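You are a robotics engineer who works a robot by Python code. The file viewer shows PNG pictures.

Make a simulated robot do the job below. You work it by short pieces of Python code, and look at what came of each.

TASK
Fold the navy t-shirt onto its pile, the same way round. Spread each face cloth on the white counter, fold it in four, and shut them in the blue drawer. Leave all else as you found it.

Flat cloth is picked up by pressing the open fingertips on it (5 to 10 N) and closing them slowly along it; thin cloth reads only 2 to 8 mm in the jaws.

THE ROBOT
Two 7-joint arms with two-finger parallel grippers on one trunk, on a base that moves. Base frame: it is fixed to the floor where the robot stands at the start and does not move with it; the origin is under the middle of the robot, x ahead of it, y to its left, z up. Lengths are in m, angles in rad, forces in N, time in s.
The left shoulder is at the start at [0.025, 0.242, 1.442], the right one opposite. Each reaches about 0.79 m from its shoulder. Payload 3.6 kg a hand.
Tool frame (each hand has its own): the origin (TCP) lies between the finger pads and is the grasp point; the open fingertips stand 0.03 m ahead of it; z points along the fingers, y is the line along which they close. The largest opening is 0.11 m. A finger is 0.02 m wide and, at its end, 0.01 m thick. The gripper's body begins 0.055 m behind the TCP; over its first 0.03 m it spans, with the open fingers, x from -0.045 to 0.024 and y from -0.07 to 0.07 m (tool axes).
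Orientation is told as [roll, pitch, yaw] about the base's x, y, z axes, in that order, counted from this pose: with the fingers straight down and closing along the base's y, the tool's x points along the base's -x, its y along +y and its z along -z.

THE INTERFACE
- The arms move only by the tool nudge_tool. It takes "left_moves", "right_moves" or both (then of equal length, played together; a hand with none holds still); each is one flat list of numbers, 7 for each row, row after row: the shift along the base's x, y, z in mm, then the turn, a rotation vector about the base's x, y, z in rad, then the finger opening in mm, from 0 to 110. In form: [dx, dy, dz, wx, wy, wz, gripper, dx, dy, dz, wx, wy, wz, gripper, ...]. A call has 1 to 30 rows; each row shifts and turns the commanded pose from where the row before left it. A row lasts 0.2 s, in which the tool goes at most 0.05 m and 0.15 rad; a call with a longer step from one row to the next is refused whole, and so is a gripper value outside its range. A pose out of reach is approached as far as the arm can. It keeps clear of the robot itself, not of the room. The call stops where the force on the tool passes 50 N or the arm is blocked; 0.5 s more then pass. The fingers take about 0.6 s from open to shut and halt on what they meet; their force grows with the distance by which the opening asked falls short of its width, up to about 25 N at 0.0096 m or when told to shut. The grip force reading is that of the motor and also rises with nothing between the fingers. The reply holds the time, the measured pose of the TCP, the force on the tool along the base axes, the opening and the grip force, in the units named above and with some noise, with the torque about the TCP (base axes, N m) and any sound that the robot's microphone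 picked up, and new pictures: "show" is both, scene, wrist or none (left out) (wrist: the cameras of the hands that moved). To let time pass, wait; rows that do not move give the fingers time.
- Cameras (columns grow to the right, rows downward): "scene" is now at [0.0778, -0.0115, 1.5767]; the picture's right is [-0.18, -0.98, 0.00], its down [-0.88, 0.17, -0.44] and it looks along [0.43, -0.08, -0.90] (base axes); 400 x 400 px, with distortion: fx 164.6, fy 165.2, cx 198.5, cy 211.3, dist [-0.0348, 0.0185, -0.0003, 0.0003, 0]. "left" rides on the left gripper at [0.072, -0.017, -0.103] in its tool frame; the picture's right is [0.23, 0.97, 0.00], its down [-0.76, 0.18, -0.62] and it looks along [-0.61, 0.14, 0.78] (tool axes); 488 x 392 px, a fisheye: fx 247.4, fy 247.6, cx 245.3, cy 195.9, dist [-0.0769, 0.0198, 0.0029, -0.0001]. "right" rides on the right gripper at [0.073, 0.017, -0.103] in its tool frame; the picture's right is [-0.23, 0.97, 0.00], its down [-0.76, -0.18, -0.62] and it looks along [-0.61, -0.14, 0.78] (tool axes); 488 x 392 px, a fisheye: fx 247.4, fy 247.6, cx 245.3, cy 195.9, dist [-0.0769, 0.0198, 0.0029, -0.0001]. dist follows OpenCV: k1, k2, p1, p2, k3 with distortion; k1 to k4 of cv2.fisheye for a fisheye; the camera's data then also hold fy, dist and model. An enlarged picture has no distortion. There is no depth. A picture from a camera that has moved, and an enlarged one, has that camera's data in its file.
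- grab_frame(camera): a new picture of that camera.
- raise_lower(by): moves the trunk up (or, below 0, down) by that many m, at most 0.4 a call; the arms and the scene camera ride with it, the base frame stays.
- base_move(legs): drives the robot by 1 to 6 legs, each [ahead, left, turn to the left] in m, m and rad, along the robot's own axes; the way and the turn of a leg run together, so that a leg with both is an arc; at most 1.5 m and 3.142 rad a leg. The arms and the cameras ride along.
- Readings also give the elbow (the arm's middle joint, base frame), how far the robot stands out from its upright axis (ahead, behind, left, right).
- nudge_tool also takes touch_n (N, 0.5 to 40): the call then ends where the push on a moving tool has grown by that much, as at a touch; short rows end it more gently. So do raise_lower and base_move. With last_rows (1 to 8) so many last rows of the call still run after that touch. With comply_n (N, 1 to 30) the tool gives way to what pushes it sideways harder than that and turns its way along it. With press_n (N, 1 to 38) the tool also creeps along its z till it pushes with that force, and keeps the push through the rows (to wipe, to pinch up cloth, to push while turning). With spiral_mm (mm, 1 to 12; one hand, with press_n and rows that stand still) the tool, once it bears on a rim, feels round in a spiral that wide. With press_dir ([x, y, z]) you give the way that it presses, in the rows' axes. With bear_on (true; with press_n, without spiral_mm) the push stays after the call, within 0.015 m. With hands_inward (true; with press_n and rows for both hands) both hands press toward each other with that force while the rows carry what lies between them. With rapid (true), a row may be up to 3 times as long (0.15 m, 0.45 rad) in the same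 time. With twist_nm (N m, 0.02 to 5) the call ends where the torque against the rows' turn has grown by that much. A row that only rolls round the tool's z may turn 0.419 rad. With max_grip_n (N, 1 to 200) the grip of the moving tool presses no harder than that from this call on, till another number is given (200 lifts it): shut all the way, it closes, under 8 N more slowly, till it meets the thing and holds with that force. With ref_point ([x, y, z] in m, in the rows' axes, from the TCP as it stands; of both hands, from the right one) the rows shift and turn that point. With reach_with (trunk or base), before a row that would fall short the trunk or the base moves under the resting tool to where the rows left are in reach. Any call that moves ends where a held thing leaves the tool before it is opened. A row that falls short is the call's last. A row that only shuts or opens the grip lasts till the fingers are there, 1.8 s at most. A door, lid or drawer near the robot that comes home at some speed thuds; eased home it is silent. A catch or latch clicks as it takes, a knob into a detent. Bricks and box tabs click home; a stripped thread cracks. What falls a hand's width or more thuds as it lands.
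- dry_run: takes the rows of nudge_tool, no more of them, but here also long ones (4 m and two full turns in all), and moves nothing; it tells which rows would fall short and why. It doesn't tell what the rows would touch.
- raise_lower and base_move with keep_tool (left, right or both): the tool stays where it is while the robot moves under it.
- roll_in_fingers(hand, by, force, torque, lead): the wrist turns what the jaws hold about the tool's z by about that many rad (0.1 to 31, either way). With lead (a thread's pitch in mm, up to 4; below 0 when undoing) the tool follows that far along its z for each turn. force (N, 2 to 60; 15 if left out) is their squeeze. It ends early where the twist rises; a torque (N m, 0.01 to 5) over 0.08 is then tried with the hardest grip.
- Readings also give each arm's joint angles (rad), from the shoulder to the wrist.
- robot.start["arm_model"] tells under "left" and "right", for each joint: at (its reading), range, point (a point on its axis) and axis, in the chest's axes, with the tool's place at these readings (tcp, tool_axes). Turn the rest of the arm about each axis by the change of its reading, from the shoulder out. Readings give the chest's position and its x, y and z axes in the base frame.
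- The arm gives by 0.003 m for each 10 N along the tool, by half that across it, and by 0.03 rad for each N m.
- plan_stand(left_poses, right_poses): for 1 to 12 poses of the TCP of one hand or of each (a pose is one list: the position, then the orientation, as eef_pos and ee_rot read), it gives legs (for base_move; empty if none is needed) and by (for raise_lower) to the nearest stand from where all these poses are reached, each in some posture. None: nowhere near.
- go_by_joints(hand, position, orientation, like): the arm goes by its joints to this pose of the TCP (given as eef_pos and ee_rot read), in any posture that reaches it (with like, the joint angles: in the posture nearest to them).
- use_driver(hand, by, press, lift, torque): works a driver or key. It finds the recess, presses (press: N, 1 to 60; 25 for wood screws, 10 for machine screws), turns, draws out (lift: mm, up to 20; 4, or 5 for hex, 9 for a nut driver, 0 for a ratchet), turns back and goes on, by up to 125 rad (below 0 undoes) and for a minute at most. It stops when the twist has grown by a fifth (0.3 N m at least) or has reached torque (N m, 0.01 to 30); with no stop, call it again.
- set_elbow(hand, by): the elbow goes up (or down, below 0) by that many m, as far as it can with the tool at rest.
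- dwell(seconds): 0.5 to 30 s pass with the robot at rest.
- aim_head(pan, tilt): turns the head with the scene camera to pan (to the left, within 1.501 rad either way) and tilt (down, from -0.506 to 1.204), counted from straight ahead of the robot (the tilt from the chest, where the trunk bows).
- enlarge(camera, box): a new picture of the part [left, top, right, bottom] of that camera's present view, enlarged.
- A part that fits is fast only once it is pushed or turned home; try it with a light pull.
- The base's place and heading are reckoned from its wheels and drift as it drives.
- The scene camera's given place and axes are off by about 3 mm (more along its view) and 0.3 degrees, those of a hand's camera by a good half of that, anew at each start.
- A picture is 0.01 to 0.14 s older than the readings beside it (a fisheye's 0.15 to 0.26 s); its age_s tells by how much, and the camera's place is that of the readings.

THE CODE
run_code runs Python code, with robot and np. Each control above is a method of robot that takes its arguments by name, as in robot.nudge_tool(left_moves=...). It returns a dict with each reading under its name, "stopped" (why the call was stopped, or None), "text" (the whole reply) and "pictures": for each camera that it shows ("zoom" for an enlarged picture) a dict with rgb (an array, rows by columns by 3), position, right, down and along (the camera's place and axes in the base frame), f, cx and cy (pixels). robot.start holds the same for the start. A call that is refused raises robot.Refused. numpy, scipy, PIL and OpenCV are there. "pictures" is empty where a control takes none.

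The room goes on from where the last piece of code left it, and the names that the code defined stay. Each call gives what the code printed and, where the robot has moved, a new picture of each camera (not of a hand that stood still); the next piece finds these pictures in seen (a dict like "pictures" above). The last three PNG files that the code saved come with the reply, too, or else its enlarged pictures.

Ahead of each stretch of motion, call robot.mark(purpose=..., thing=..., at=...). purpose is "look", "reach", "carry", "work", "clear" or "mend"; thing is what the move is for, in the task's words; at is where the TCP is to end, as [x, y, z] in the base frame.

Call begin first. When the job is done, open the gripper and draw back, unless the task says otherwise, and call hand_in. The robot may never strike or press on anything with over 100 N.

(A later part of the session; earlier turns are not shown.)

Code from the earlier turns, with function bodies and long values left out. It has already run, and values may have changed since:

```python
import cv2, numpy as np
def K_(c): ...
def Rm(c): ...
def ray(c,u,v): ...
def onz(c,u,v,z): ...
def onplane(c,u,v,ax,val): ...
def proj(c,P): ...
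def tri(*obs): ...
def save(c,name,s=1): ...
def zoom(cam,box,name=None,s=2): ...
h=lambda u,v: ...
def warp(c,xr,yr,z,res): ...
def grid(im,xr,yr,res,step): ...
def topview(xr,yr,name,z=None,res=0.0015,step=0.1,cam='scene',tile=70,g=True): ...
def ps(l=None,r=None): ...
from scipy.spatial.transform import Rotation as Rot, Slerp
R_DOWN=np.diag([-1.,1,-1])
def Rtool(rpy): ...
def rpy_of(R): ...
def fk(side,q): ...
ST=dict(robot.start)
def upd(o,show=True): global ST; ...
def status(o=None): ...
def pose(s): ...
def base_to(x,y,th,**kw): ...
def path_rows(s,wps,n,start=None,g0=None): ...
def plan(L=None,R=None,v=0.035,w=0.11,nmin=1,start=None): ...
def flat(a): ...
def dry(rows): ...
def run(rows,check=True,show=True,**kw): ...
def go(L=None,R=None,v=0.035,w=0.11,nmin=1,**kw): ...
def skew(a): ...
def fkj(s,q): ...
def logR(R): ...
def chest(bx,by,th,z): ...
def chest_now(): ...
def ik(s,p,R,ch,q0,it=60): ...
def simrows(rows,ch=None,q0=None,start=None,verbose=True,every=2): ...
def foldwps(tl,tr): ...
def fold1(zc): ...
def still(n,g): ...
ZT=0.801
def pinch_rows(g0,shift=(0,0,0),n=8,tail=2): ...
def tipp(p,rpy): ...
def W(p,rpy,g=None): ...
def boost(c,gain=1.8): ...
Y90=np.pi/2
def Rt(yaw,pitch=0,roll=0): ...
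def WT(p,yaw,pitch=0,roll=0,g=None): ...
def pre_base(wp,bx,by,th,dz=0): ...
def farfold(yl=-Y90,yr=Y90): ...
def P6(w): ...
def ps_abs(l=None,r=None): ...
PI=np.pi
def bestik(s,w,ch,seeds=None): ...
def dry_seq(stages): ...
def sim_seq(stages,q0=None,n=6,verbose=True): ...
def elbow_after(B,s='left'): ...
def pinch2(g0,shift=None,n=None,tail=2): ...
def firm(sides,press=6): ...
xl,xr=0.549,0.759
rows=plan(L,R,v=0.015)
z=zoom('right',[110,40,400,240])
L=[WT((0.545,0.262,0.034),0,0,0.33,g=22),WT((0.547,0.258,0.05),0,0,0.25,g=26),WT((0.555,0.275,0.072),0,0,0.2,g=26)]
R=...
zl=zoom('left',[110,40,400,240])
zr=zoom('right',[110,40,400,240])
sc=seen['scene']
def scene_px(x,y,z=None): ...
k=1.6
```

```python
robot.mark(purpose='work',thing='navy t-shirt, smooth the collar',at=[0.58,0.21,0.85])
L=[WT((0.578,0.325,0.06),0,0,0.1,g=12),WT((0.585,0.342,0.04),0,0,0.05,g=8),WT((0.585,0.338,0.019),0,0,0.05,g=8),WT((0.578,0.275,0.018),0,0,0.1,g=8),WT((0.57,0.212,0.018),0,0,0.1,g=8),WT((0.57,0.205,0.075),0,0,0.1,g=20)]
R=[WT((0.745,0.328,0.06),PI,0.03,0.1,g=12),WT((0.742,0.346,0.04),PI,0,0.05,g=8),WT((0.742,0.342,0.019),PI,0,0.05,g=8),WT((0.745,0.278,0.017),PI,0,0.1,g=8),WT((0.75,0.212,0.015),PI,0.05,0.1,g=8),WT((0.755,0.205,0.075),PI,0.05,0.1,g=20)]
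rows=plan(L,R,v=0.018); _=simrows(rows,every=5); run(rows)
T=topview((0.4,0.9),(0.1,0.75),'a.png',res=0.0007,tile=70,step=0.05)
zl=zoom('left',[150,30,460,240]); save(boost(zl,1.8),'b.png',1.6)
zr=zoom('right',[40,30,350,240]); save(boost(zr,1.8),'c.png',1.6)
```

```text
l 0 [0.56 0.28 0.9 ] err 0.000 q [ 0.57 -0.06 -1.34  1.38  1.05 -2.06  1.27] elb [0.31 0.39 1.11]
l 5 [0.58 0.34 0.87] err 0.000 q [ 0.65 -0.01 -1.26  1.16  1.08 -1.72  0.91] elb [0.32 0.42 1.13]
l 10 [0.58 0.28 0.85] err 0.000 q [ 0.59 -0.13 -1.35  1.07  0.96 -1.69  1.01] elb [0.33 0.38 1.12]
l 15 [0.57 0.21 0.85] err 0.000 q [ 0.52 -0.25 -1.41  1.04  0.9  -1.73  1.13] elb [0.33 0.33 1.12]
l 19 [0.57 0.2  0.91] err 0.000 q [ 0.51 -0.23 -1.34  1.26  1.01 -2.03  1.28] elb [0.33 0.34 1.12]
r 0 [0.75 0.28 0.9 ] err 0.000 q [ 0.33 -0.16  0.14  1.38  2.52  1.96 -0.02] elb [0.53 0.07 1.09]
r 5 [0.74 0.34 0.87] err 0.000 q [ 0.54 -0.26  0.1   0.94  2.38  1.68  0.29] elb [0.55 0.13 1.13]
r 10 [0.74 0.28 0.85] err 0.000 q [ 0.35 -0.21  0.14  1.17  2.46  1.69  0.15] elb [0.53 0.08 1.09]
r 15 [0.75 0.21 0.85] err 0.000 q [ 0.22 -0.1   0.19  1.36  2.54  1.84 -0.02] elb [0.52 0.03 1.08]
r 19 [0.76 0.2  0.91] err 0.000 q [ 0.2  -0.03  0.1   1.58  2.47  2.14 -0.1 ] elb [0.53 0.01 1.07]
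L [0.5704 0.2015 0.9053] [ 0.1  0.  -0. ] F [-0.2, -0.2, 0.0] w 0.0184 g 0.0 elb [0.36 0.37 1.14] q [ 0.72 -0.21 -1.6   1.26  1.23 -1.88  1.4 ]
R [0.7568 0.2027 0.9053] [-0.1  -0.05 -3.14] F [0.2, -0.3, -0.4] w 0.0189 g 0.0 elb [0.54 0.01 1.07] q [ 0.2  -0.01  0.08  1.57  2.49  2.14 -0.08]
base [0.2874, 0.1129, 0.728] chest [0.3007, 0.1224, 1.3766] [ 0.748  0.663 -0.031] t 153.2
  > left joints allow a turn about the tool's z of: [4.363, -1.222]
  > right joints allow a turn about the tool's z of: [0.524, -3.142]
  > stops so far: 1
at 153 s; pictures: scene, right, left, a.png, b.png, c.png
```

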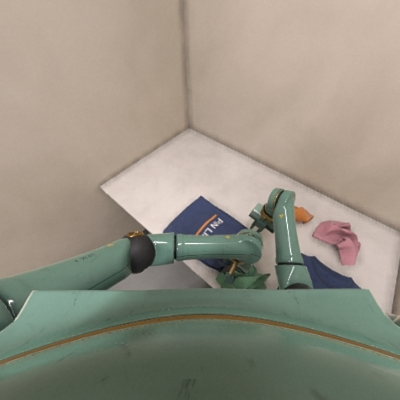

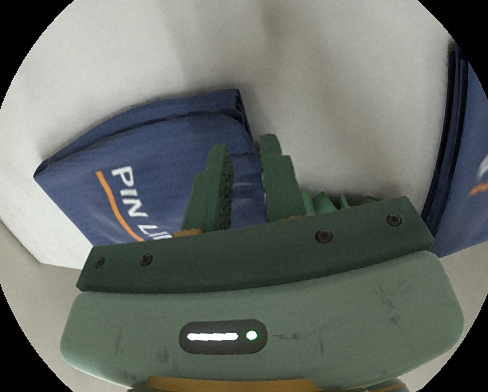

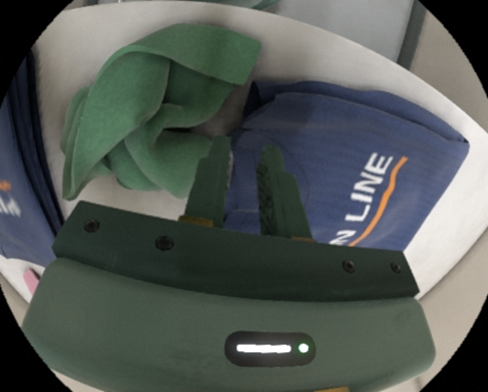

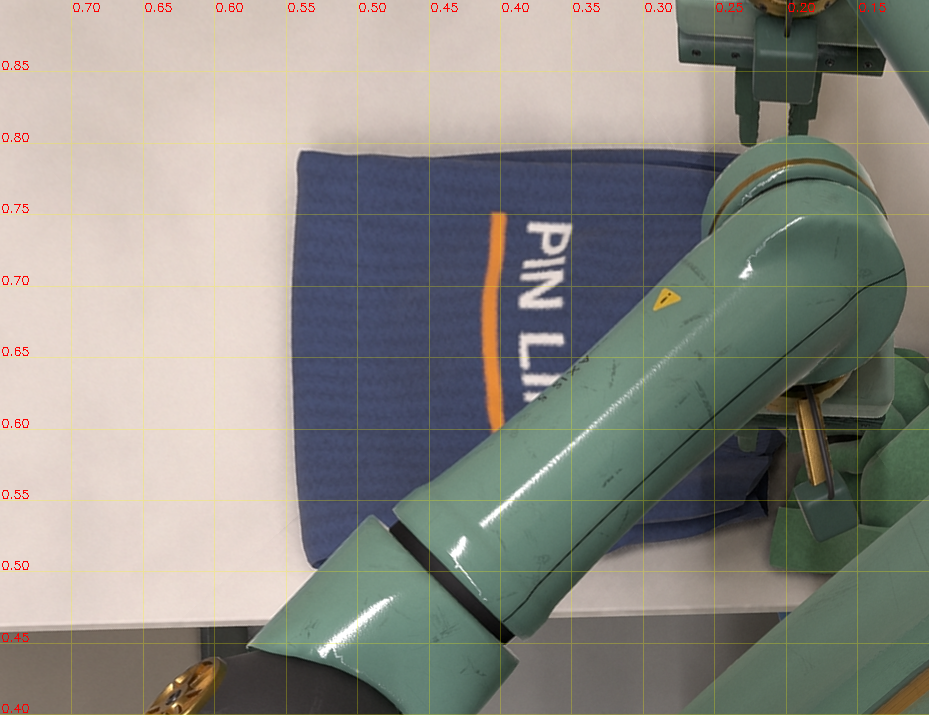

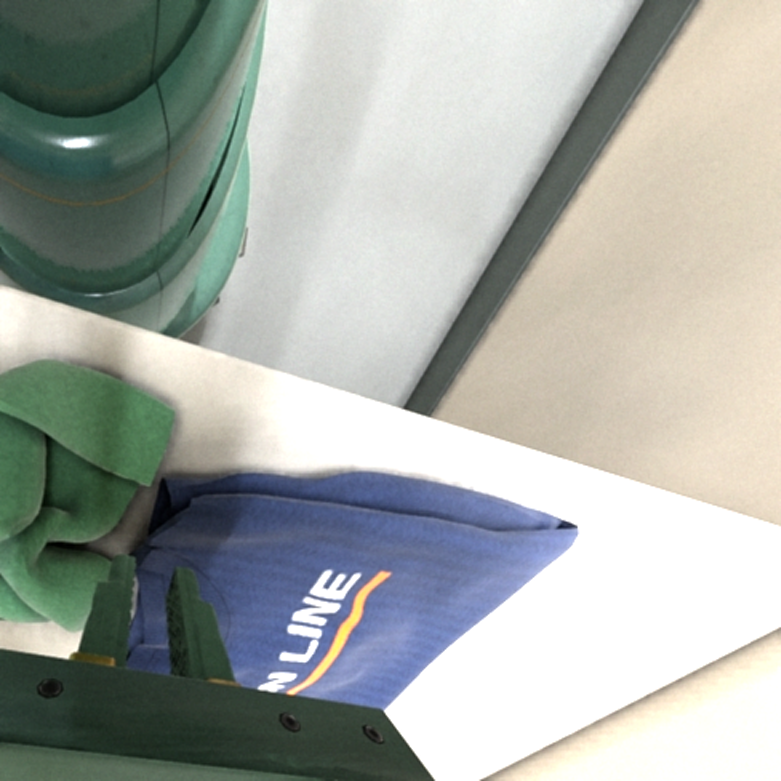

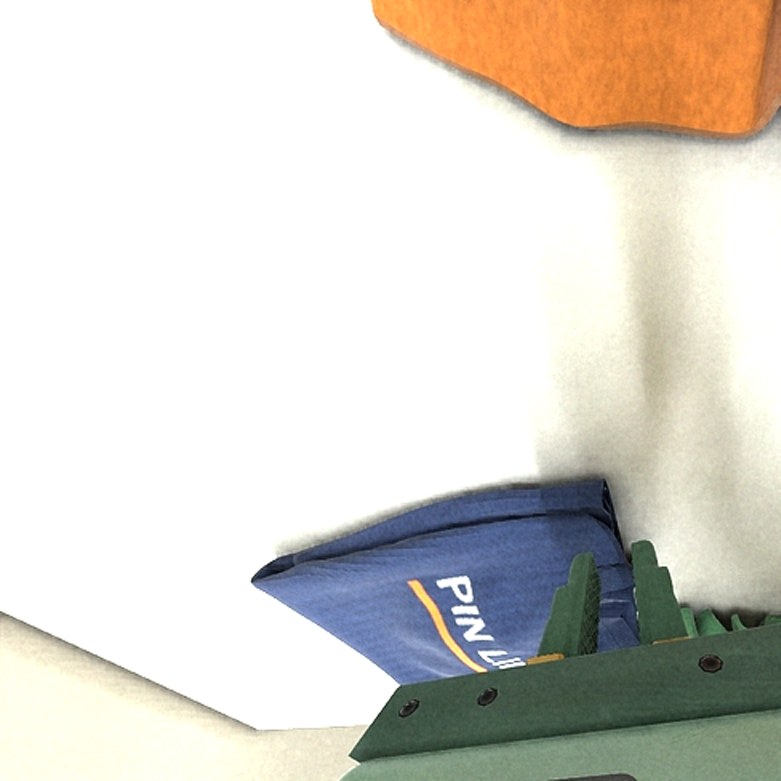

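```python
def Rg(yaw,lean=0,tip=0):
    """yaw; lean = turn about the tool's own x (base x at yaw 0); tip = turn about its closing line (base y at yaw 0)"""
    return Rot.from_euler('z',yaw).as_matrix()@Rot.from_euler('y',tip).as_matrix()@Rot.from_euler('x',lean).as_matrix()@R_DOWN
def WG(p,R,g=None): return (np.array([p[0],p[1],ZT+p[2]])-0.03*R[:,2],R,g)
def pair(c,hh,phi,half,lean,tip,g=None):
    """hands on a packet whose collar points along angle phi; left hand on its left"""
    n=np.array([-np.sin(phi),np.cos(phi)]); c=np.array(c)
    Rl=Rg(phi,-lean,tip); Rr=Rg(phi,lean,tip)@Rot.from_euler('z',PI).as_matrix()
    return WG([*(c+half*n),hh],Rl,g),WG([*(c-half*n),hh],Rr,g)
G0=(0.29,0.45,-0.725,1.30); G1=(0.29,0.45,-0.725,1.64)
A=(0.07,0.17,-0.45,1.60); Bs=(0.17,0.15,-0.42,1.47); Cs=(0.29,0.11,-0.36,1.35)
def relpair(b_from,b_to,pr):
    out=[]
    for w in pr:
        Rz=Rot.from_euler('z',b_to[2]-b_from[2]).as_matrix(); out.append((Rz@(w[0]-[b_from[0],b_from[1],0])+[b_to[0],b_to[1],0],Rz@w[1],w[2]))
    return out
hang=pair((0.50,-0.13),0.39,0,0.082,0.2,-0.35)
stg=[(G0,*pair((0.655,0.25),0.08,-Y90,0.105,0.1,0)),(G0,*pair((0.655,0.25),0.008,-Y90,0.105,0.13,0)),(G0,*pair((0.655,0.25),0.008,-Y90,0.082,0.25,0)),
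     (G1,*pair((0.655,0.25),0.35,-Y90,0.082,0.25,0)),
     (G1,*pair((0.62,0.16),0.38,-0.9,0.082,0.22,-0.2)),
     (G1,*relpair(A,G1,hang)),(A,*hang),
     (A,*pair((0.52,-0.13),0.325,0,0.082,0.2,-0.35)),(A,*pair((0.57,-0.13),0.275,0,0.082,0.2,-0.4)),
     (Bs,*pair((0.57,-0.13),0.275,0,0.082,0.2,-0.4)),(Bs,*pair((0.68,-0.13),0.16,0,0.082,0.2,-0.35)),
     (Cs,*pair((0.68,-0.13),0.16,0,0.082,0.2,-0.35)),(Cs,*pair((0.78,-0.13),0.058,0,0.082,0.2,-0.15))]
sim_seq(stg); print(dry_seq(stg))
```

```text
l 0 err 0.000 q [ 1.    0.48 -1.19  1.36  1.69 -1.82  0.51] elb [0.74 0.53 1.14] rel elb [ 0.27  0.36 -0.15] rel wr [ 0.49  0.18 -0.17]
l 1 err 0.000 q [ 0.91  0.38 -1.18  1.11  1.56 -1.64  0.29] elb [0.72 0.52 1.11] rel elb [ 0.26  0.33 -0.17] rel wr [ 0.5   0.18 -0.24]
l 2 err 0.000 q [ 0.9   0.37 -1.15  1.08  1.67 -1.68  0.25] elb [0.71 0.52 1.1 ] rel elb [ 0.26  0.33 -0.18] rel wr [ 0.5   0.18 -0.25]
l 3 err 0.000 q [ 0.88  0.31 -1.15  0.95  1.69 -1.67  0.18] elb [0.7  0.51 1.45] rel elb [ 0.26  0.31 -0.18] rel wr [ 0.51  0.18 -0.27]
l 4 err 0.000 q [ 0.76  0.45 -1.17  1.5   1.29 -1.42  1.13] elb [0.7  0.56 1.43] rel elb [ 0.23  0.35 -0.2 ] rel wr [ 0.42  0.14 -0.24]
l 5 err 0.000 q [ 0.75  0.09 -1.2   1.32  0.85 -1.62  2.01] elb [0.63 0.47 1.42] rel elb [ 0.24  0.24 -0.22] rel wr [ 0.4  -0.   -0.24]
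l 6 err 0.000 q [ 0.78  0.1  -1.15  1.43  0.94 -1.77  2.06] elb [0.4  0.28 1.38] rel elb [ 0.25  0.25 -0.22] rel wr [ 0.4 -0.  -0.2]
l 7 err 0.000 q [ 0.76  0.07 -1.21  1.18  0.81 -1.47  1.91] elb [0.39 0.28 1.38] rel elb [ 0.24  0.24 -0.22] rel wr [ 0.41  0.01 -0.27]
l 8 err 0.000 q [ 0.82 -0.04 -1.26  0.75  0.72 -1.1   1.7 ] elb [0.39 0.24 1.39] rel elb [ 0.25  0.2  -0.21] rel wr [ 0.45  0.02 -0.32]
l 9 err 0.000 q [ 0.71  0.11 -1.16  1.61  0.91 -1.93  2.17] elb [0.48 0.28 1.24] rel elb [ 0.23  0.25 -0.23] rel wr [ 0.35 -0.01 -0.19]
l 10 err 0.000 q [ 0.83  0.01 -1.22  0.83  0.81 -1.17  1.63] elb [0.49 0.24 1.26] rel elb [ 0.26  0.22 -0.2 ] rel wr [ 0.46  0.04 -0.3 ]
l 11 err 0.000 q [ 0.7   0.17 -1.16  1.76  1.   -2.01  2.2 ] elb [0.6  0.28 1.11] rel elb [ 0.23  0.27 -0.23] rel wr [ 0.33  0.   -0.17]
l 12 err 0.000 q [ 0.81  0.1  -1.1   1.05  1.06 -1.41  1.58] elb [0.62 0.25 1.13] rel elb [ 0.26  0.25 -0.21] rel wr [ 0.47  0.05 -0.26]
r 0 err 0.000 q [ 0.05 -0.37 -0.54  1.81  1.91  2.39  0.38] elb [0.26 0.32 1.01] rel elb [ 0.06 -0.11 -0.28] rel wr [ 0.3   0.01 -0.18]
r 1 err 0.000 q [-0.02 -0.36 -0.46  1.65  2.18  1.95  0.62] elb [0.24 0.33 1.01] rel elb [ 0.04 -0.12 -0.29] rel wr [ 0.3   0.   -0.25]
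r 2 err 0.000 q [-0.04 -0.37 -0.44  1.64  2.3   1.77  0.69] elb [0.24 0.34 1.01] rel elb [ 0.04 -0.12 -0.29] rel wr [ 0.3   0.   -0.26]
r 3 err 0.000 q [-0.02 -0.37 -0.42  1.59  2.32  1.77  0.69] elb [0.24 0.34 1.35] rel elb [ 0.04 -0.12 -0.29] rel wr [ 0.3   0.   -0.27]
r 4 err 0.000 q [ 0.21 -0.01 -0.39  1.66  2.68  1.9  -0.05] elb [0.22 0.21 1.34] rel elb [ 0.11 -0.23 -0.3 ] rel wr [ 0.37 -0.12 -0.24]
r 5 err 0.000 q [ 0.58 -0.08  0.08  1.1   2.83  1.76 -1.07] elb [0.31 0.14 1.39] rel elb [ 0.22 -0.22 -0.24] rel wr [ 0.5  -0.23 -0.24]
r 6 err 0.000 q [ 0.59 -0.05  0.03  1.22  2.8   1.92 -1.07] elb [ 0.17 -0.13  1.36] rel elb [ 0.22 -0.23 -0.24] rel wr [ 0.5  -0.23 -0.2 ]
r 7 err 0.000 q [ 0.68 -0.12  0.18  0.86  2.83  1.57 -1.06] elb [ 0.19 -0.12  1.37] rel elb [ 0.24 -0.21 -0.22] rel wr [ 0.52 -0.22 -0.27]
r 8 err 0.027 q [ 0.92 -0.17  0.7   0.31  2.65  1.07 -1.07] elb [ 0.24 -0.17  1.45] rel elb [ 0.3  -0.23 -0.15] rel wr [ 0.54 -0.2  -0.3 ]
r 9 err 0.000 q [ 0.5  -0.36  0.43  1.53  2.34  2.11 -1.49] elb [ 0.28 -0.06  1.22] rel elb [ 0.19 -0.14 -0.25] rel wr [ 0.45 -0.24 -0.19]
r 10 err 0.021 q [ 1.04 -0.1   0.77  0.06  2.52  0.98 -0.9 ] elb [ 0.35 -0.15  1.31] rel elb [ 0.29 -0.2  -0.16] rel wr [ 0.54 -0.19 -0.29]
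r 11 err 0.140 q [ 1.2  -0.02  0.81  0.06  2.25  1.57 -1.06] elb [ 0.51 -0.24  1.24] rel elb [ 0.32 -0.26 -0.09] rel wr [ 0.59 -0.24 -0.2 ]
r 12 err 0.119 q [ 1.11 -0.13  0.9   0.06  2.13  1.23 -0.76] elb [ 0.51 -0.21  1.21] rel elb [ 0.31 -0.23 -0.12] rel wr [ 0.56 -0.18 -0.26]
right hand would fall short: row 9, 11 (row 9: the arm is stretched; short by 0.03 m and 0.017 rad; another posture of the arm reaches the last pose; with reach_with the robot looks for a place from which the rows are in reach)
at 153 s; pictures: scene
```

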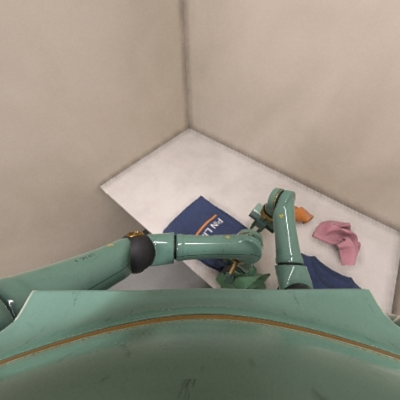

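```python
robot.mark(purpose='reach',thing='folded navy t-shirt, collar end',at=[0.76,0.25,0.84])
B=(0.28,0.44,-0.70)
wl,wr=pair((0.655,0.25),0.07,-Y90,0.105,0.1,0,g=60)
tl=pre_base(wl,*B,dz=-0.07); tr=pre_base(wr,*B,dz=-0.07); print(tl[0],tr[0])
rows=plan([tl],[tr],v=0.035,w=0.13); _=simrows(rows,every=5); run(rows)
print(elbow_after(B),elbow_after(B,'right'))
base_to(*B)
upd(robot.raise_lower(by=-0.07))
T=topview((0.4,0.9),(0.1,0.75),'a.png',res=0.0007,tile=70,step=0.05)
zl=zoom('left',[120,40,400,240]); save(boost(zl,1.8),'b.png',1.6)
zr=zoom('right',[100,40,380,240]); save(boost(zr,1.8),'c.png',1.6)
```

```text
[0.5442 0.5639 0.9709] [0.5135 0.3501 0.9709]
l 0 [0.57 0.22 0.91] err 0.000 q [ 0.74 -0.16 -1.58  1.31  1.25 -1.88  1.37] elb [0.35 0.39 1.15]
l 5 [0.56 0.4  0.94] err 0.000 q [ 0.87  0.27 -1.39  1.5   1.44 -1.79  0.95] elb [0.29 0.51 1.17]
l 10 [0.54 0.56 0.97] err 0.000 q [ 0.97  0.45 -1.21  1.25  1.66 -1.76  0.39] elb [0.26 0.56 1.21]
r 0 [0.74 0.21 0.91] err 0.000 q [ 0.19 -0.03  0.05  1.6   2.47  2.15 -0.05] elb [0.53 0.01 1.07]
r 5 [0.62 0.28 0.94] err 0.000 q [ 0.07 -0.24 -0.22  1.78  2.18  2.24  0.18] elb [0.45 0.04 1.08]
r 10 [0.51 0.35 0.97] err 0.000 q [ 0.04 -0.37 -0.53  1.72  2.01  2.28  0.5 ] elb [0.41 0.07 1.09]
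L [0.544  0.5633 0.9719] [-0.1  -0.   -0.14] F [-0.1, -0.3, 0.0] w 0.0605 g 0.0 elb [0.26 0.56 1.21] q [ 0.96  0.45 -1.2   1.26  1.66 -1.76  0.4 ]
R [0.5136 0.3492 0.9719] [-0.1  0.   3. ] F [0.1, -0.3, -0.3] w 0.0583 g 0.1 elb [0.51 0.05 1.08] q [ 0.27 -0.09 -0.82  1.72  2.36  2.36  0.84]
base [0.2874, 0.1128, 0.728] chest [0.3004, 0.1227, 1.3774] [ 0.748  0.663 -0.031] t 156.1
  > left joints allow a turn about the tool's z of: [3.316, -2.618]
  > right joints allow a turn about the tool's z of: [0.0, -4.189]
  > stops so far: 1
[0.7188 0.5299 1.2109] [0.2528 0.2093 1.0811]
L [0.7647 0.2514 0.9717] [-0.1  -0.   -1.58] F [-0.2, -0.1, 0.2] w 0.0605 g 0.0 elb [0.73 0.53 1.21] q [ 0.96  0.45 -1.2   1.26  1.66 -1.76  0.41]
R [0.549  0.2541 0.9719] [-0.1   0.    1.56] F [-0.3, -0.3, -0.1] w 0.0583 g 0.1 elb [0.26 0.2  1.08] q [ 0.32 -0.04 -0.88  1.72  2.46  2.34  0.93]
base [0.2933, 0.4462, -0.714] chest [0.2966, 0.4368, 1.3769] [ 0.753 -0.657 -0.031] t 161.0
  > stops so far: 1
  > cut short: leg 1
L [0.765  0.2521 0.902 ] [-0.1  -0.   -1.58] F [-0.2, 0.1, 0.0] w 0.0605 g 0.0 elb [0.73 0.53 1.14] q [ 0.97  0.48 -1.19  1.33  1.65 -1.78  0.44]
R [0.549  0.2543 0.9024] [-0.1   0.    1.56] F [-0.5, -0.1, -0.3] w 0.0583 g 0.0 elb [0.26 0.19 1.01] q [ 0.34 -0.04 -0.9   1.76  2.44  2.36  0.94]
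base [0.2933, 0.4463, -0.714] chest [0.3049, 0.43, 1.3072] [ 0.752 -0.656 -0.061] t 162.4
  > stops so far: 1
at 162 s; pictures: scene, right, left, a.png, b.png, c.png
```

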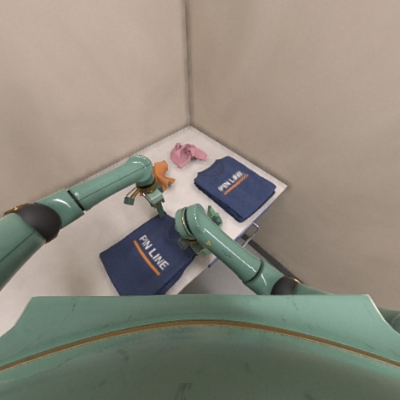

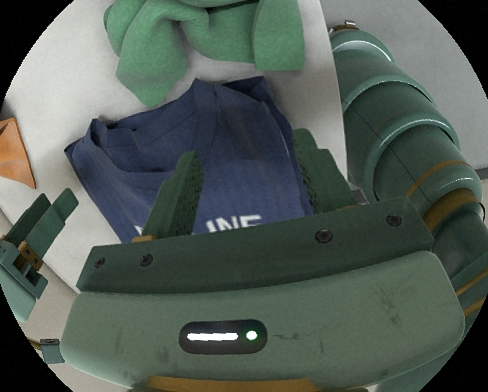

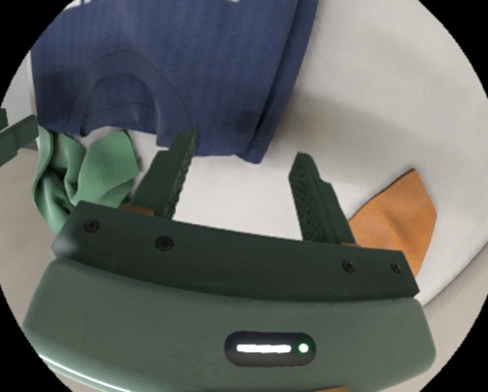

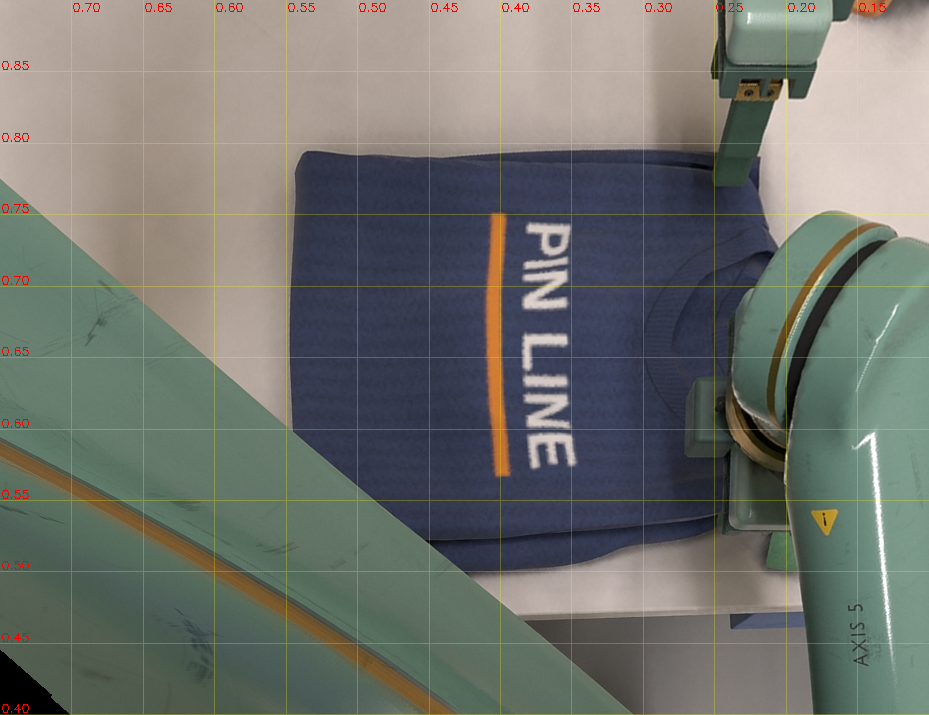

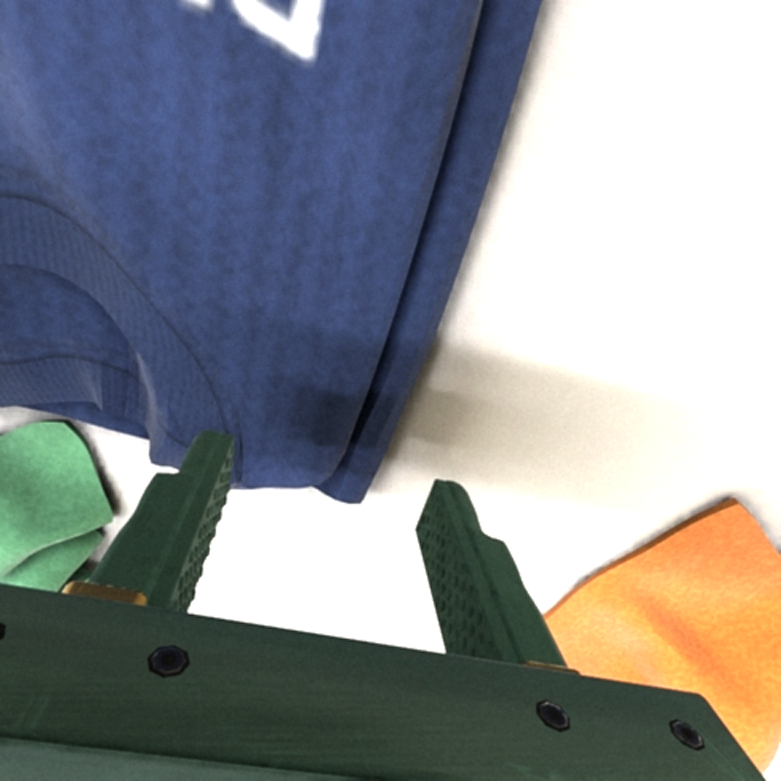

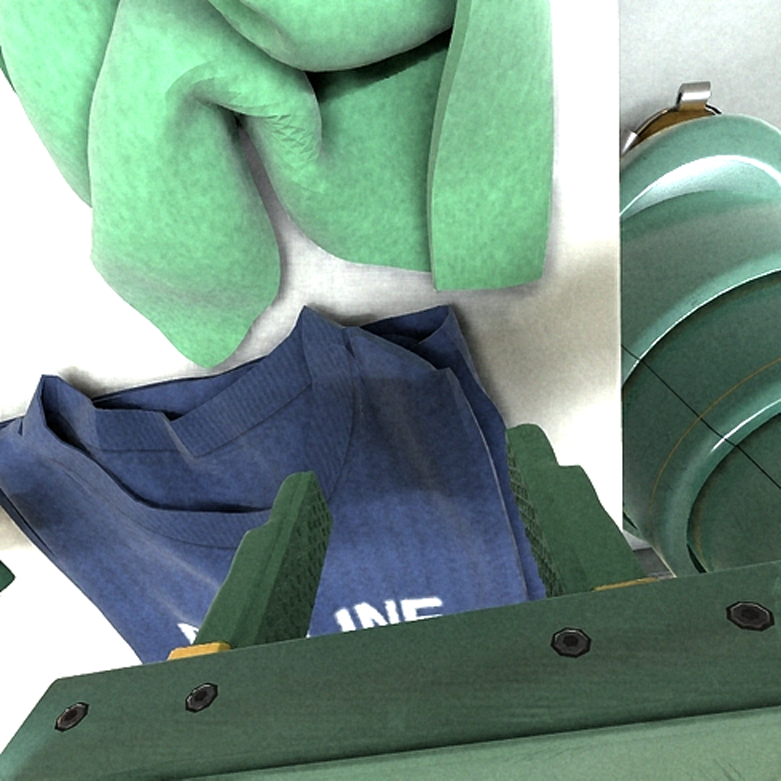

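```python
k=1.6
for n,c,pts,hh in[('far bottom',zl,[(362,502),(400,410),(437,335)],0.005),('far top',zl,[(335,470),(372,385),(400,300)],0.018),('near bottom',zr,[(452,305),(480,385),(505,430)],0.008),('near top',zr,[(452,370),(490,470),(515,560)],0.02)]:
    print(n,[np.round(onz(c,u/k,v/k,ZT+hh)[:2],3) for u,v in pts])
T=topview((0.4,1.0),(-0.42,0.12),'a.png',z=0.843,res=0.0007,tile=60,step=0.05)
T=topview((0.4,1.3),(-0.45,0.3),'b.png',res=0.001,tile=70,step=0.05)
z=zoom('scene',[190,150,285,230]); save(boost(z,1.6),'c.png',2.2)
```

```text
far bottom [array([0.78 , 0.212]), array([0.784, 0.26 ]), array([0.789, 0.291])]
far top [array([0.763, 0.232]), array([0.769, 0.271]), array([0.77 , 0.301])]
near bottom [array([0.534, 0.22 ]), array([0.529, 0.251]), array([0.521, 0.272])]
near top [array([0.538, 0.239]), array([0.53 , 0.283]), array([0.524, 0.334])]
at 162 s; pictures: a.png, b.png, c.png
```

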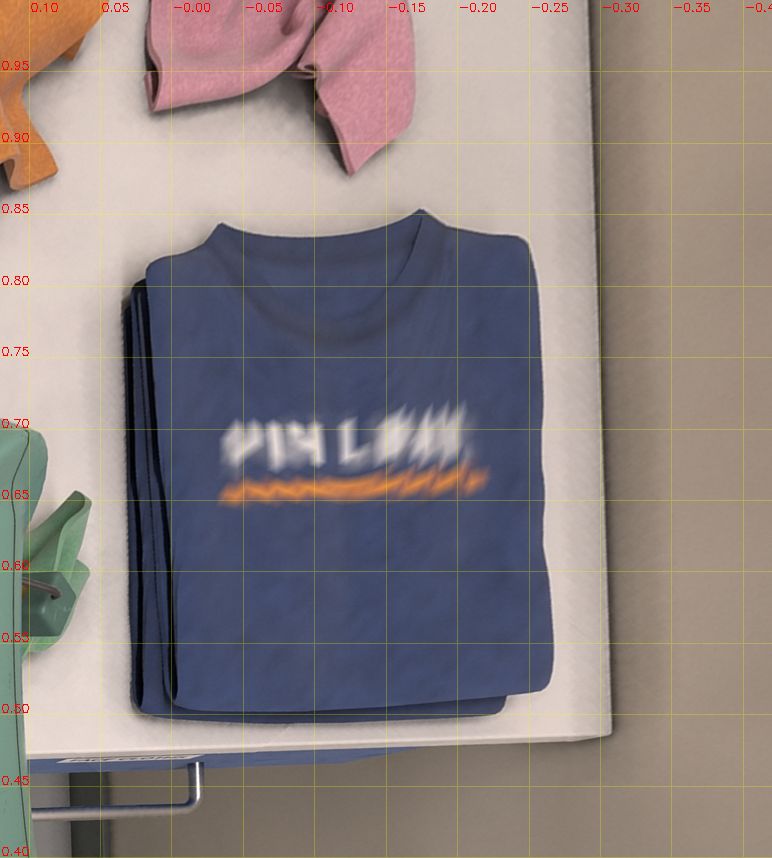

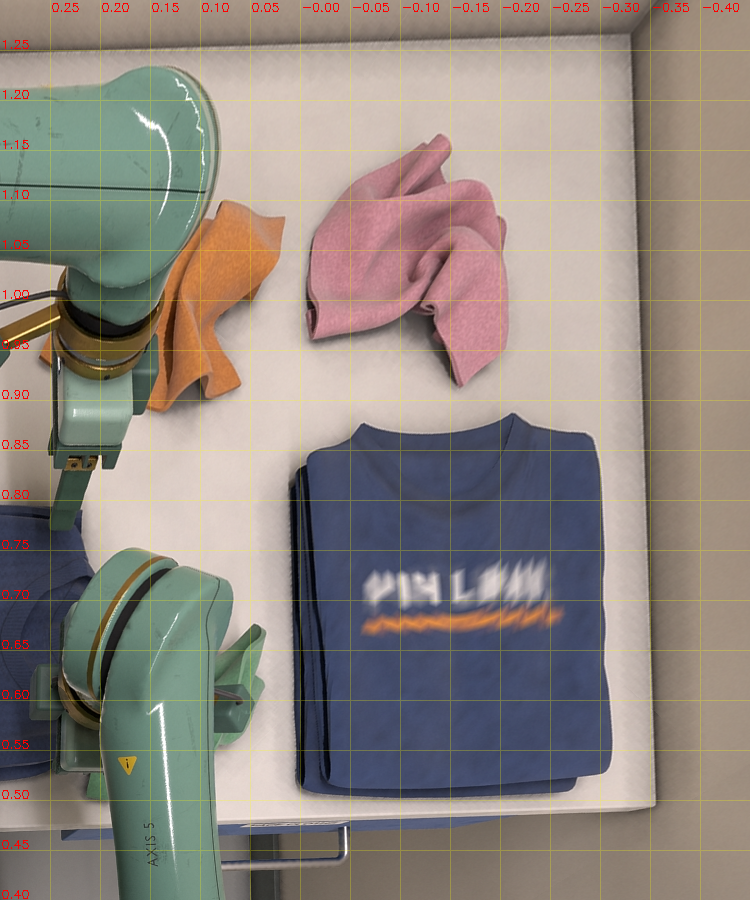

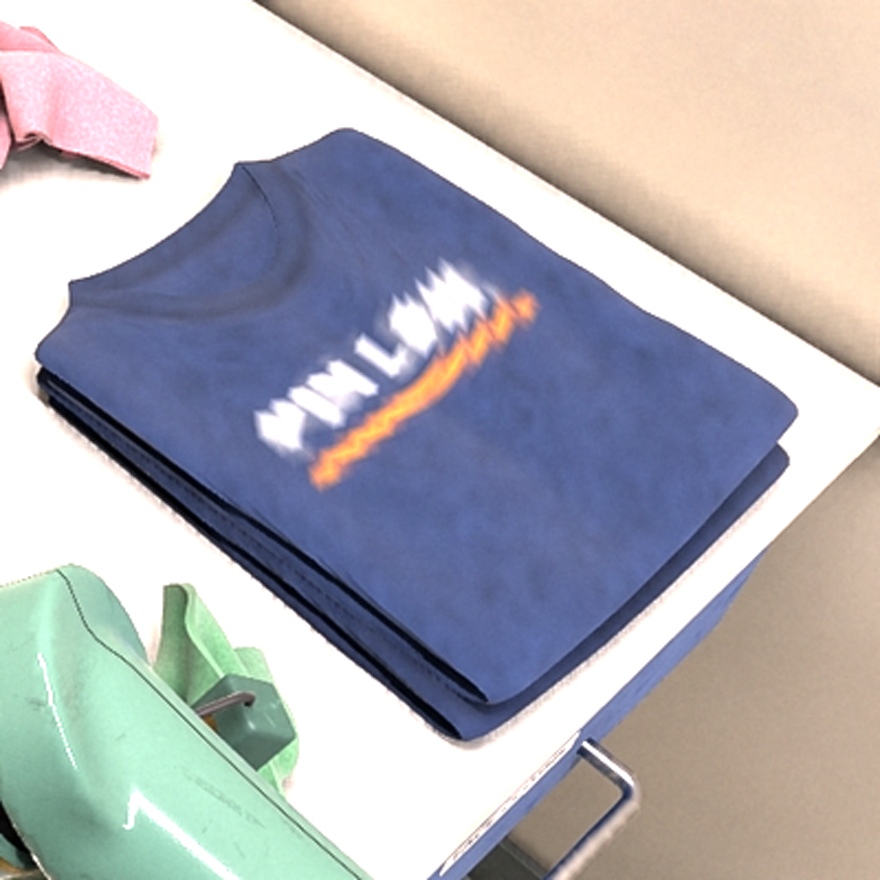

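```python
def wp_inner(xi,y,hh,g,lean,side):
    """pose with the inner fingertip's face at xi; side=+1: outer finger toward +x (left hand), -1: toward -x (right hand)"""
    R=Rg(-Y90,-lean,0) if side>0 else Rg(-Y90,lean,0)@Rot.from_euler('z',PI).as_matrix()
    c=R[:,1]*np.sign(R[0,1])*side   # from inner to outer finger
    tip=np.array([xi,y,ZT+hh])+c*(g/2000)
    return (tip-0.03*R[:,2],R,g)
yp=0.263
L=[wp_inner(0.725,yp,0.04,65,0.10,1),wp_inner(0.725,yp,0.014,65,0.10,1)]
R=[wp_inner(0.579,yp,0.04,61,0.105,-1),wp_inner(0.579,yp,0.014,61,0.105,-1)]
print(L[1][0],rpy_of(L[1][1]),R[1][0],rpy_of(R[1][1]))
rows=plan(L,R,v=0.018); _=simrows(rows,every=6); run(rows,show=False)
o=run({'left':still(7,65),'right':still(7,61)},check=False,press_n=8)
zl=zoom('left',[150,70,360,230]); save(boost(zl,1.8),'b.png',1.6)
zr=zoom('right',[140,70,350,230]); save(boost(zr,1.8),'c.png',1.6)
```

```text
[0.7603 0.263  0.8416] [-0.1    -0.     -1.5708] [0.5455 0.263  0.8416] [-0.105   0.      1.5708]
l 0 [0.76 0.26 0.89] err 0.000 q [ 0.95  0.48 -1.19  1.32  1.63 -1.76  0.43] elb [0.73 0.54 1.13]
l 3 [0.76 0.26 0.84] err 0.000 q [ 0.88  0.43 -1.19  1.2   1.52 -1.63  0.32] elb [0.72 0.53 1.11]
r 0 [0.55 0.26 0.89] err 0.000 q [ 0.3  -0.04 -0.89  1.74  2.44  2.31  0.95] elb [0.25 0.2  1.01]
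r 3 [0.55 0.26 0.84] err 0.000 q [ 0.2  -0.09 -0.82  1.61  2.49  2.04  1.  ] elb [0.24 0.23 1.  ]
L [0.7593 0.2626 0.835 ] [-0.1  -0.   -1.57] F [1.6, 0.6, 7.7] w 0.0643 g 0.0 elb [0.71 0.53 1.11] q [ 0.87  0.42 -1.19  1.18  1.51 -1.61  0.3 ]
R [0.5465 0.2635 0.8338] [-0.11 -0.    1.57] F [-2.6, -1.2, 9.0] w 0.0613 g 0.2 elb [0.24 0.23 1.  ] q [ 0.2  -0.08 -0.83  1.58  2.52  2.    1.03]
base [0.2933, 0.4462, -0.714] chest [0.3042, 0.4301, 1.3068] [ 0.752 -0.656 -0.061] t 165.3
  > left joints allow a turn about the tool's z of: [3.142, -2.618]
  > right joints allow a turn about the tool's z of: [0.0, -4.363]
  > stops so far: 1
at 166 s; pictures: scene, right, left, b.png, c.png
```

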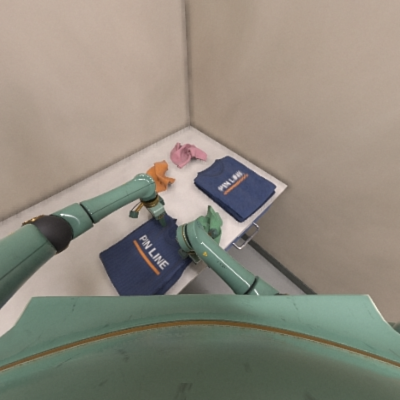

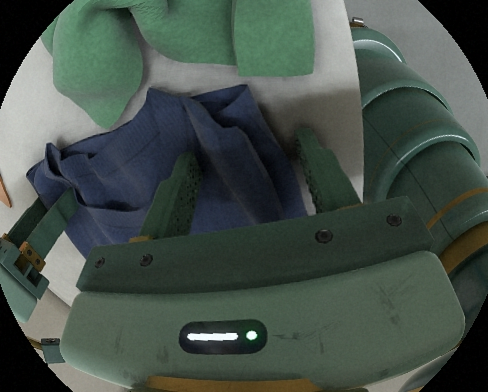

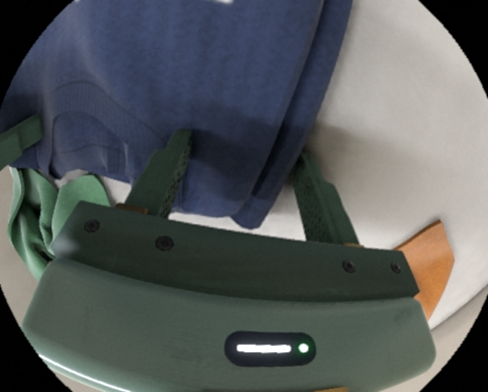

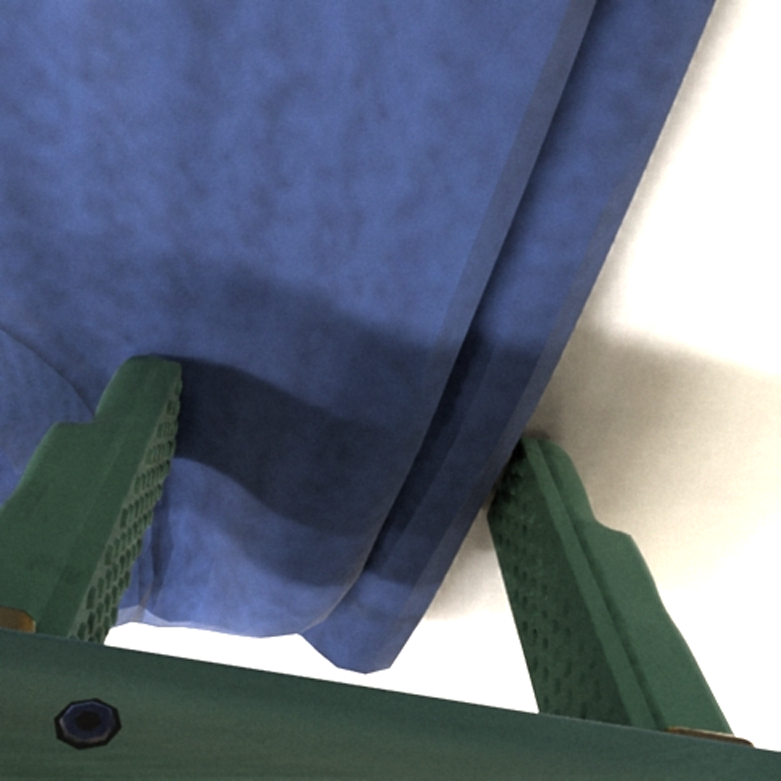

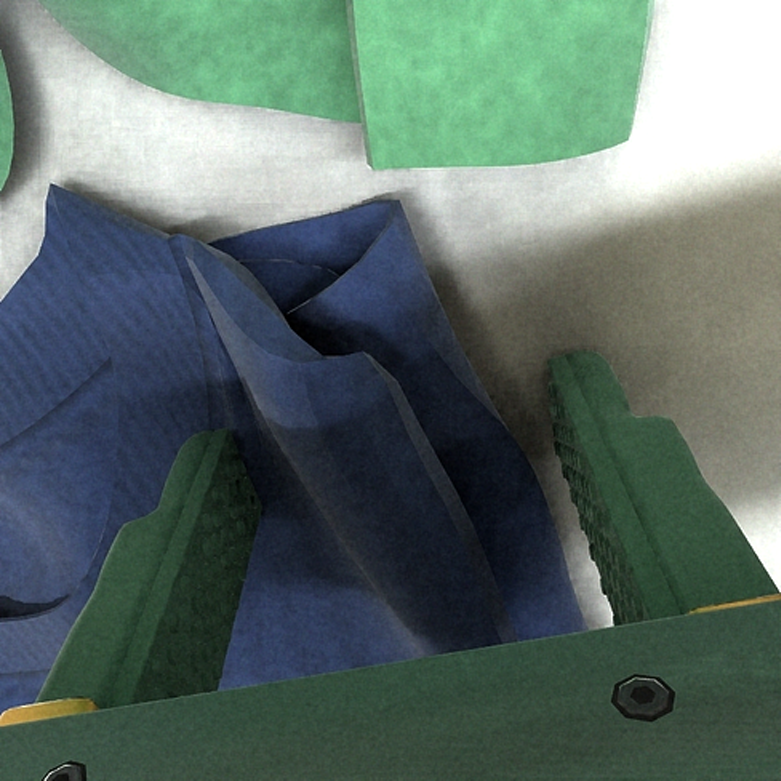

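```python
print(ST['left_wrist_torque'],ST['right_wrist_torque'])
def seq_rows(wps):
    a=[]
    for w0,w1 in zip(wps[:-1],wps[1:]):
        a.append([*((w1[0]-w0[0])*1000),*Rot.from_matrix(w1[1]@w0[1].T).as_rotvec(),w1[2]])
    return np.array(a)
gs=[(65,61),(58,55),(51,48),(44,41),(37,34),(30,27),(23,20),(16,14)]
ln=[0.10,0.11,0.125,0.14,0.16,0.185,0.21,0.24]
rl=seq_rows([wp_inner(0.725,yp,0.007,g[0],l,1) for g,l in zip(gs,ln)]); rr=seq_rows([wp_inner(0.579,yp,0.007,g[1],l+0.005,-1) for g,l in zip(gs,ln)])
rl=np.vstack([rl,still(4,0)]); rr=np.vstack([rr,still(4,0)])
print(dry({'left':rl,'right':rr}))
robot.mark(purpose='carry',thing='folded navy t-shirt, onto its pile',at=[0.785,-0.05,0.88])
o=run({'left':rl,'right':rr},press_n=8)
zl=zoom('left',[150,70,360,230]); save(boost(zl,1.8),'b.png',1.6)
zr=zoom('right',[140,70,350,230]); save(boost(zr,1.8),'c.png',1.6)
```

```text
[0.02, 0.19, -0.02] [0.05, -0.03, 0.04]
every row is in reach
STOPPED: stopped in row 8 (right hand): the arm was blocked (upper arm on the robot's body); the commanded pose is now the measured one
L [0.7407 0.262  0.8383] [-0.23 -0.   -1.57] F [-0.1, 0.8, 4.0] w 0.0105 g 24.8 elb [0.71 0.53 1.11] q [ 0.86  0.42 -1.16  1.16  1.64 -1.65  0.27]
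R [0.5659 0.2611 0.8362] [-0.25  0.    1.57] F [-0.5, -0.1, 4.8] w 0.0084 g 25.3 elb [0.23 0.24 1.  ] q [ 0.15 -0.1  -0.78  1.61  2.54  1.81  1.07]
base [0.2933, 0.4463, -0.714] chest [0.3048, 0.4298, 1.3065] [ 0.752 -0.656 -0.062] t 167.7
  > left joints allow a turn about the tool's z of: [3.142, -2.793]
  > right joints allow a turn about the tool's z of: [0.0, -4.363]
  > the right upper arm leant on something, up to 51 N
  > hardest press of base, trunk or arm so far: 50 N
  > stops so far: 2
  > stopped in row 8 (right hand): the arm was blocked (upper arm on the robot's body); the commanded pose is now the measured one
at 168 s; hardest press of base, trunk or arm so far: 50 N; pictures: scene, right, left, b.png, c.png
```

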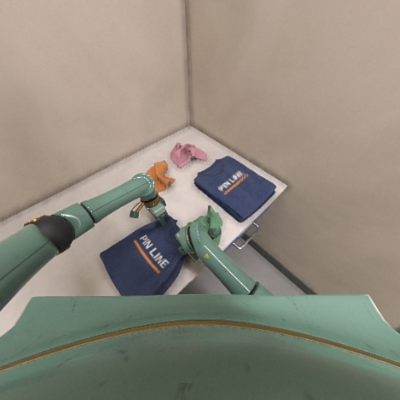

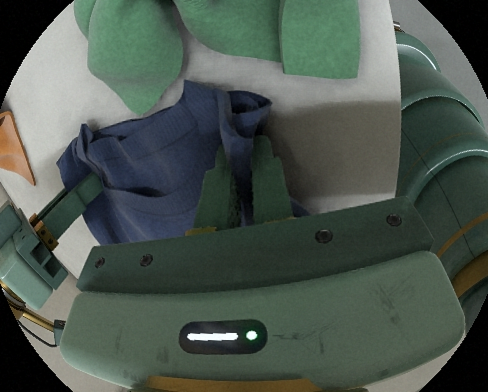

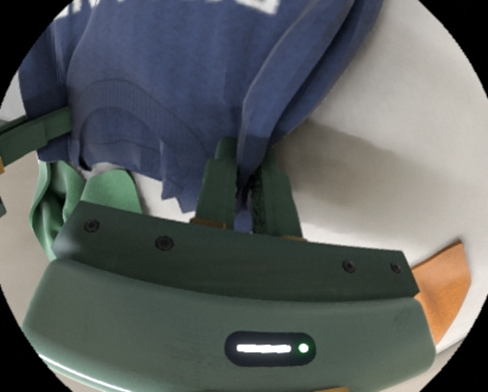

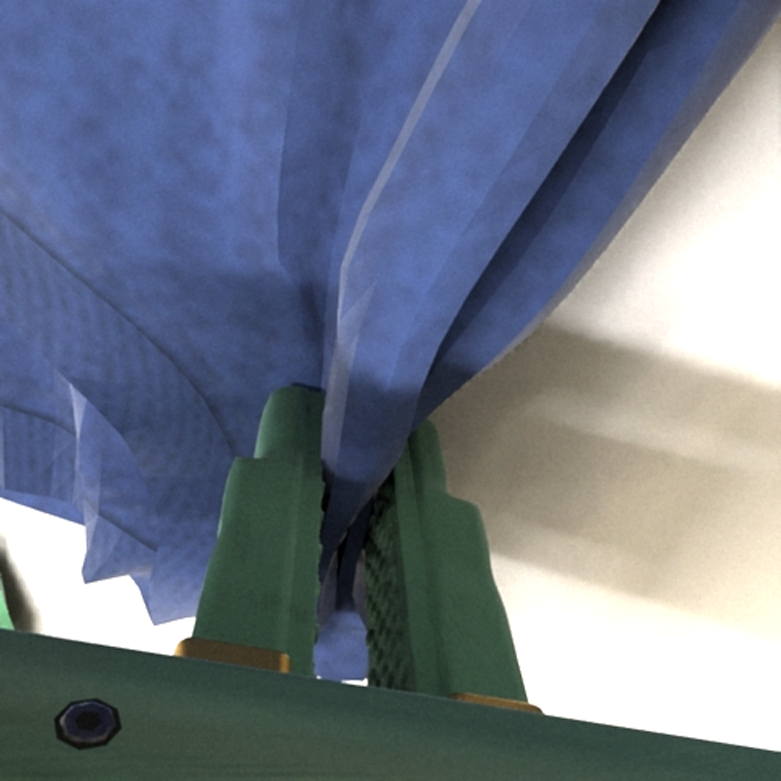

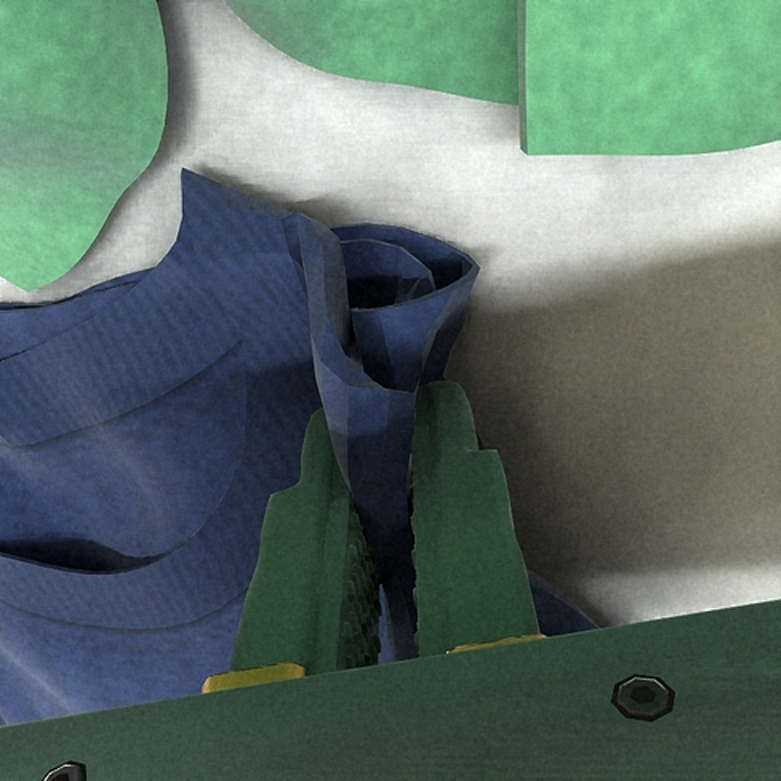

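```python
robot.mark(purpose='mend',thing='right elbow off the chest',at=[0.566,0.261,0.836])
upd(robot.set_elbow(hand='right',by=0.025))
def rel_elbow(s,e=None):
    cp,cR=chest_now(); return cR.T@(np.array(ST[s+'_elbow'] if e is None else e)-cp)
print(rel_elbow('left'),rel_elbow('right'))
robot.mark(purpose='carry',thing='folded navy t-shirt, onto its pile',at=[0.785,-0.05,0.88])
upd(robot.raise_lower(by=0.07))
print(rel_elbow('left'),rel_elbow('right'))
zl=zoom('left',[130,20,400,230]); save(boost(zl,1.8),'b.png',1.6)
zr=zoom('right',[100,40,350,230]); save(boost(zr,1.8),'c.png',1.6)
z=zoom('scene',[90,190,220,300]); save(boost(z,1.6),'a.png',2)
```

```text
L [0.7409 0.2618 0.8382] [-0.23  0.   -1.57] F [-0.5, 1.2, 4.0] w 0.0105 g 23.6 elb [0.71 0.53 1.11] q [ 0.86  0.41 -1.16  1.15  1.64 -1.66  0.27]
R [0.5661 0.261  0.8364] [-0.25  0.    1.57] F [-0.4, 0.2, 4.3] w 0.0084 g 24.7 elb [0.24 0.17 1.01] q [ 0.36  0.06 -1.05  1.61  2.78  1.78  1.37]
base [0.2933, 0.4463, -0.714] chest [0.3049, 0.4296, 1.3065] [ 0.752 -0.656 -0.062] t 169.2
  > the right upper arm leant on something, up to 17 N
  > hardest press of base, trunk or arm so far: 50 N
  > stops so far: 2
[ 0.2524  0.3419 -0.1833] [ 0.1424 -0.2336 -0.2882]
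L [0.7404 0.2617 0.9055] [-0.23 -0.   -1.57] F [-0.2, 0.2, -0.2] w 0.0103 g 23.2 elb [0.69 0.53 1.17] q [ 0.8   0.35 -1.04  1.08  1.58 -1.72  0.22]
R [0.5659 0.261  0.904 ] [-0.24  0.    1.57] F [-0.2, 0.0, -0.4] w 0.0081 g 24.9 elb [0.23 0.23 1.07] q [ 0.18 -0.08 -0.82  1.57  2.61  1.79  1.12]
base [0.2932, 0.4463, -0.714] chest [0.2977, 0.4366, 1.3765] [ 0.753 -0.657 -0.032] t 170.7
  > hardest press of base, trunk or arm so far: 50 N
  > stops so far: 2
[ 0.244   0.3258 -0.1998] [ 0.0939 -0.1966 -0.3006]
at 172 s; hardest press of base, trunk or arm so far: 50 N; pictures: scene, right, left, b.png, c.png, a.png
```

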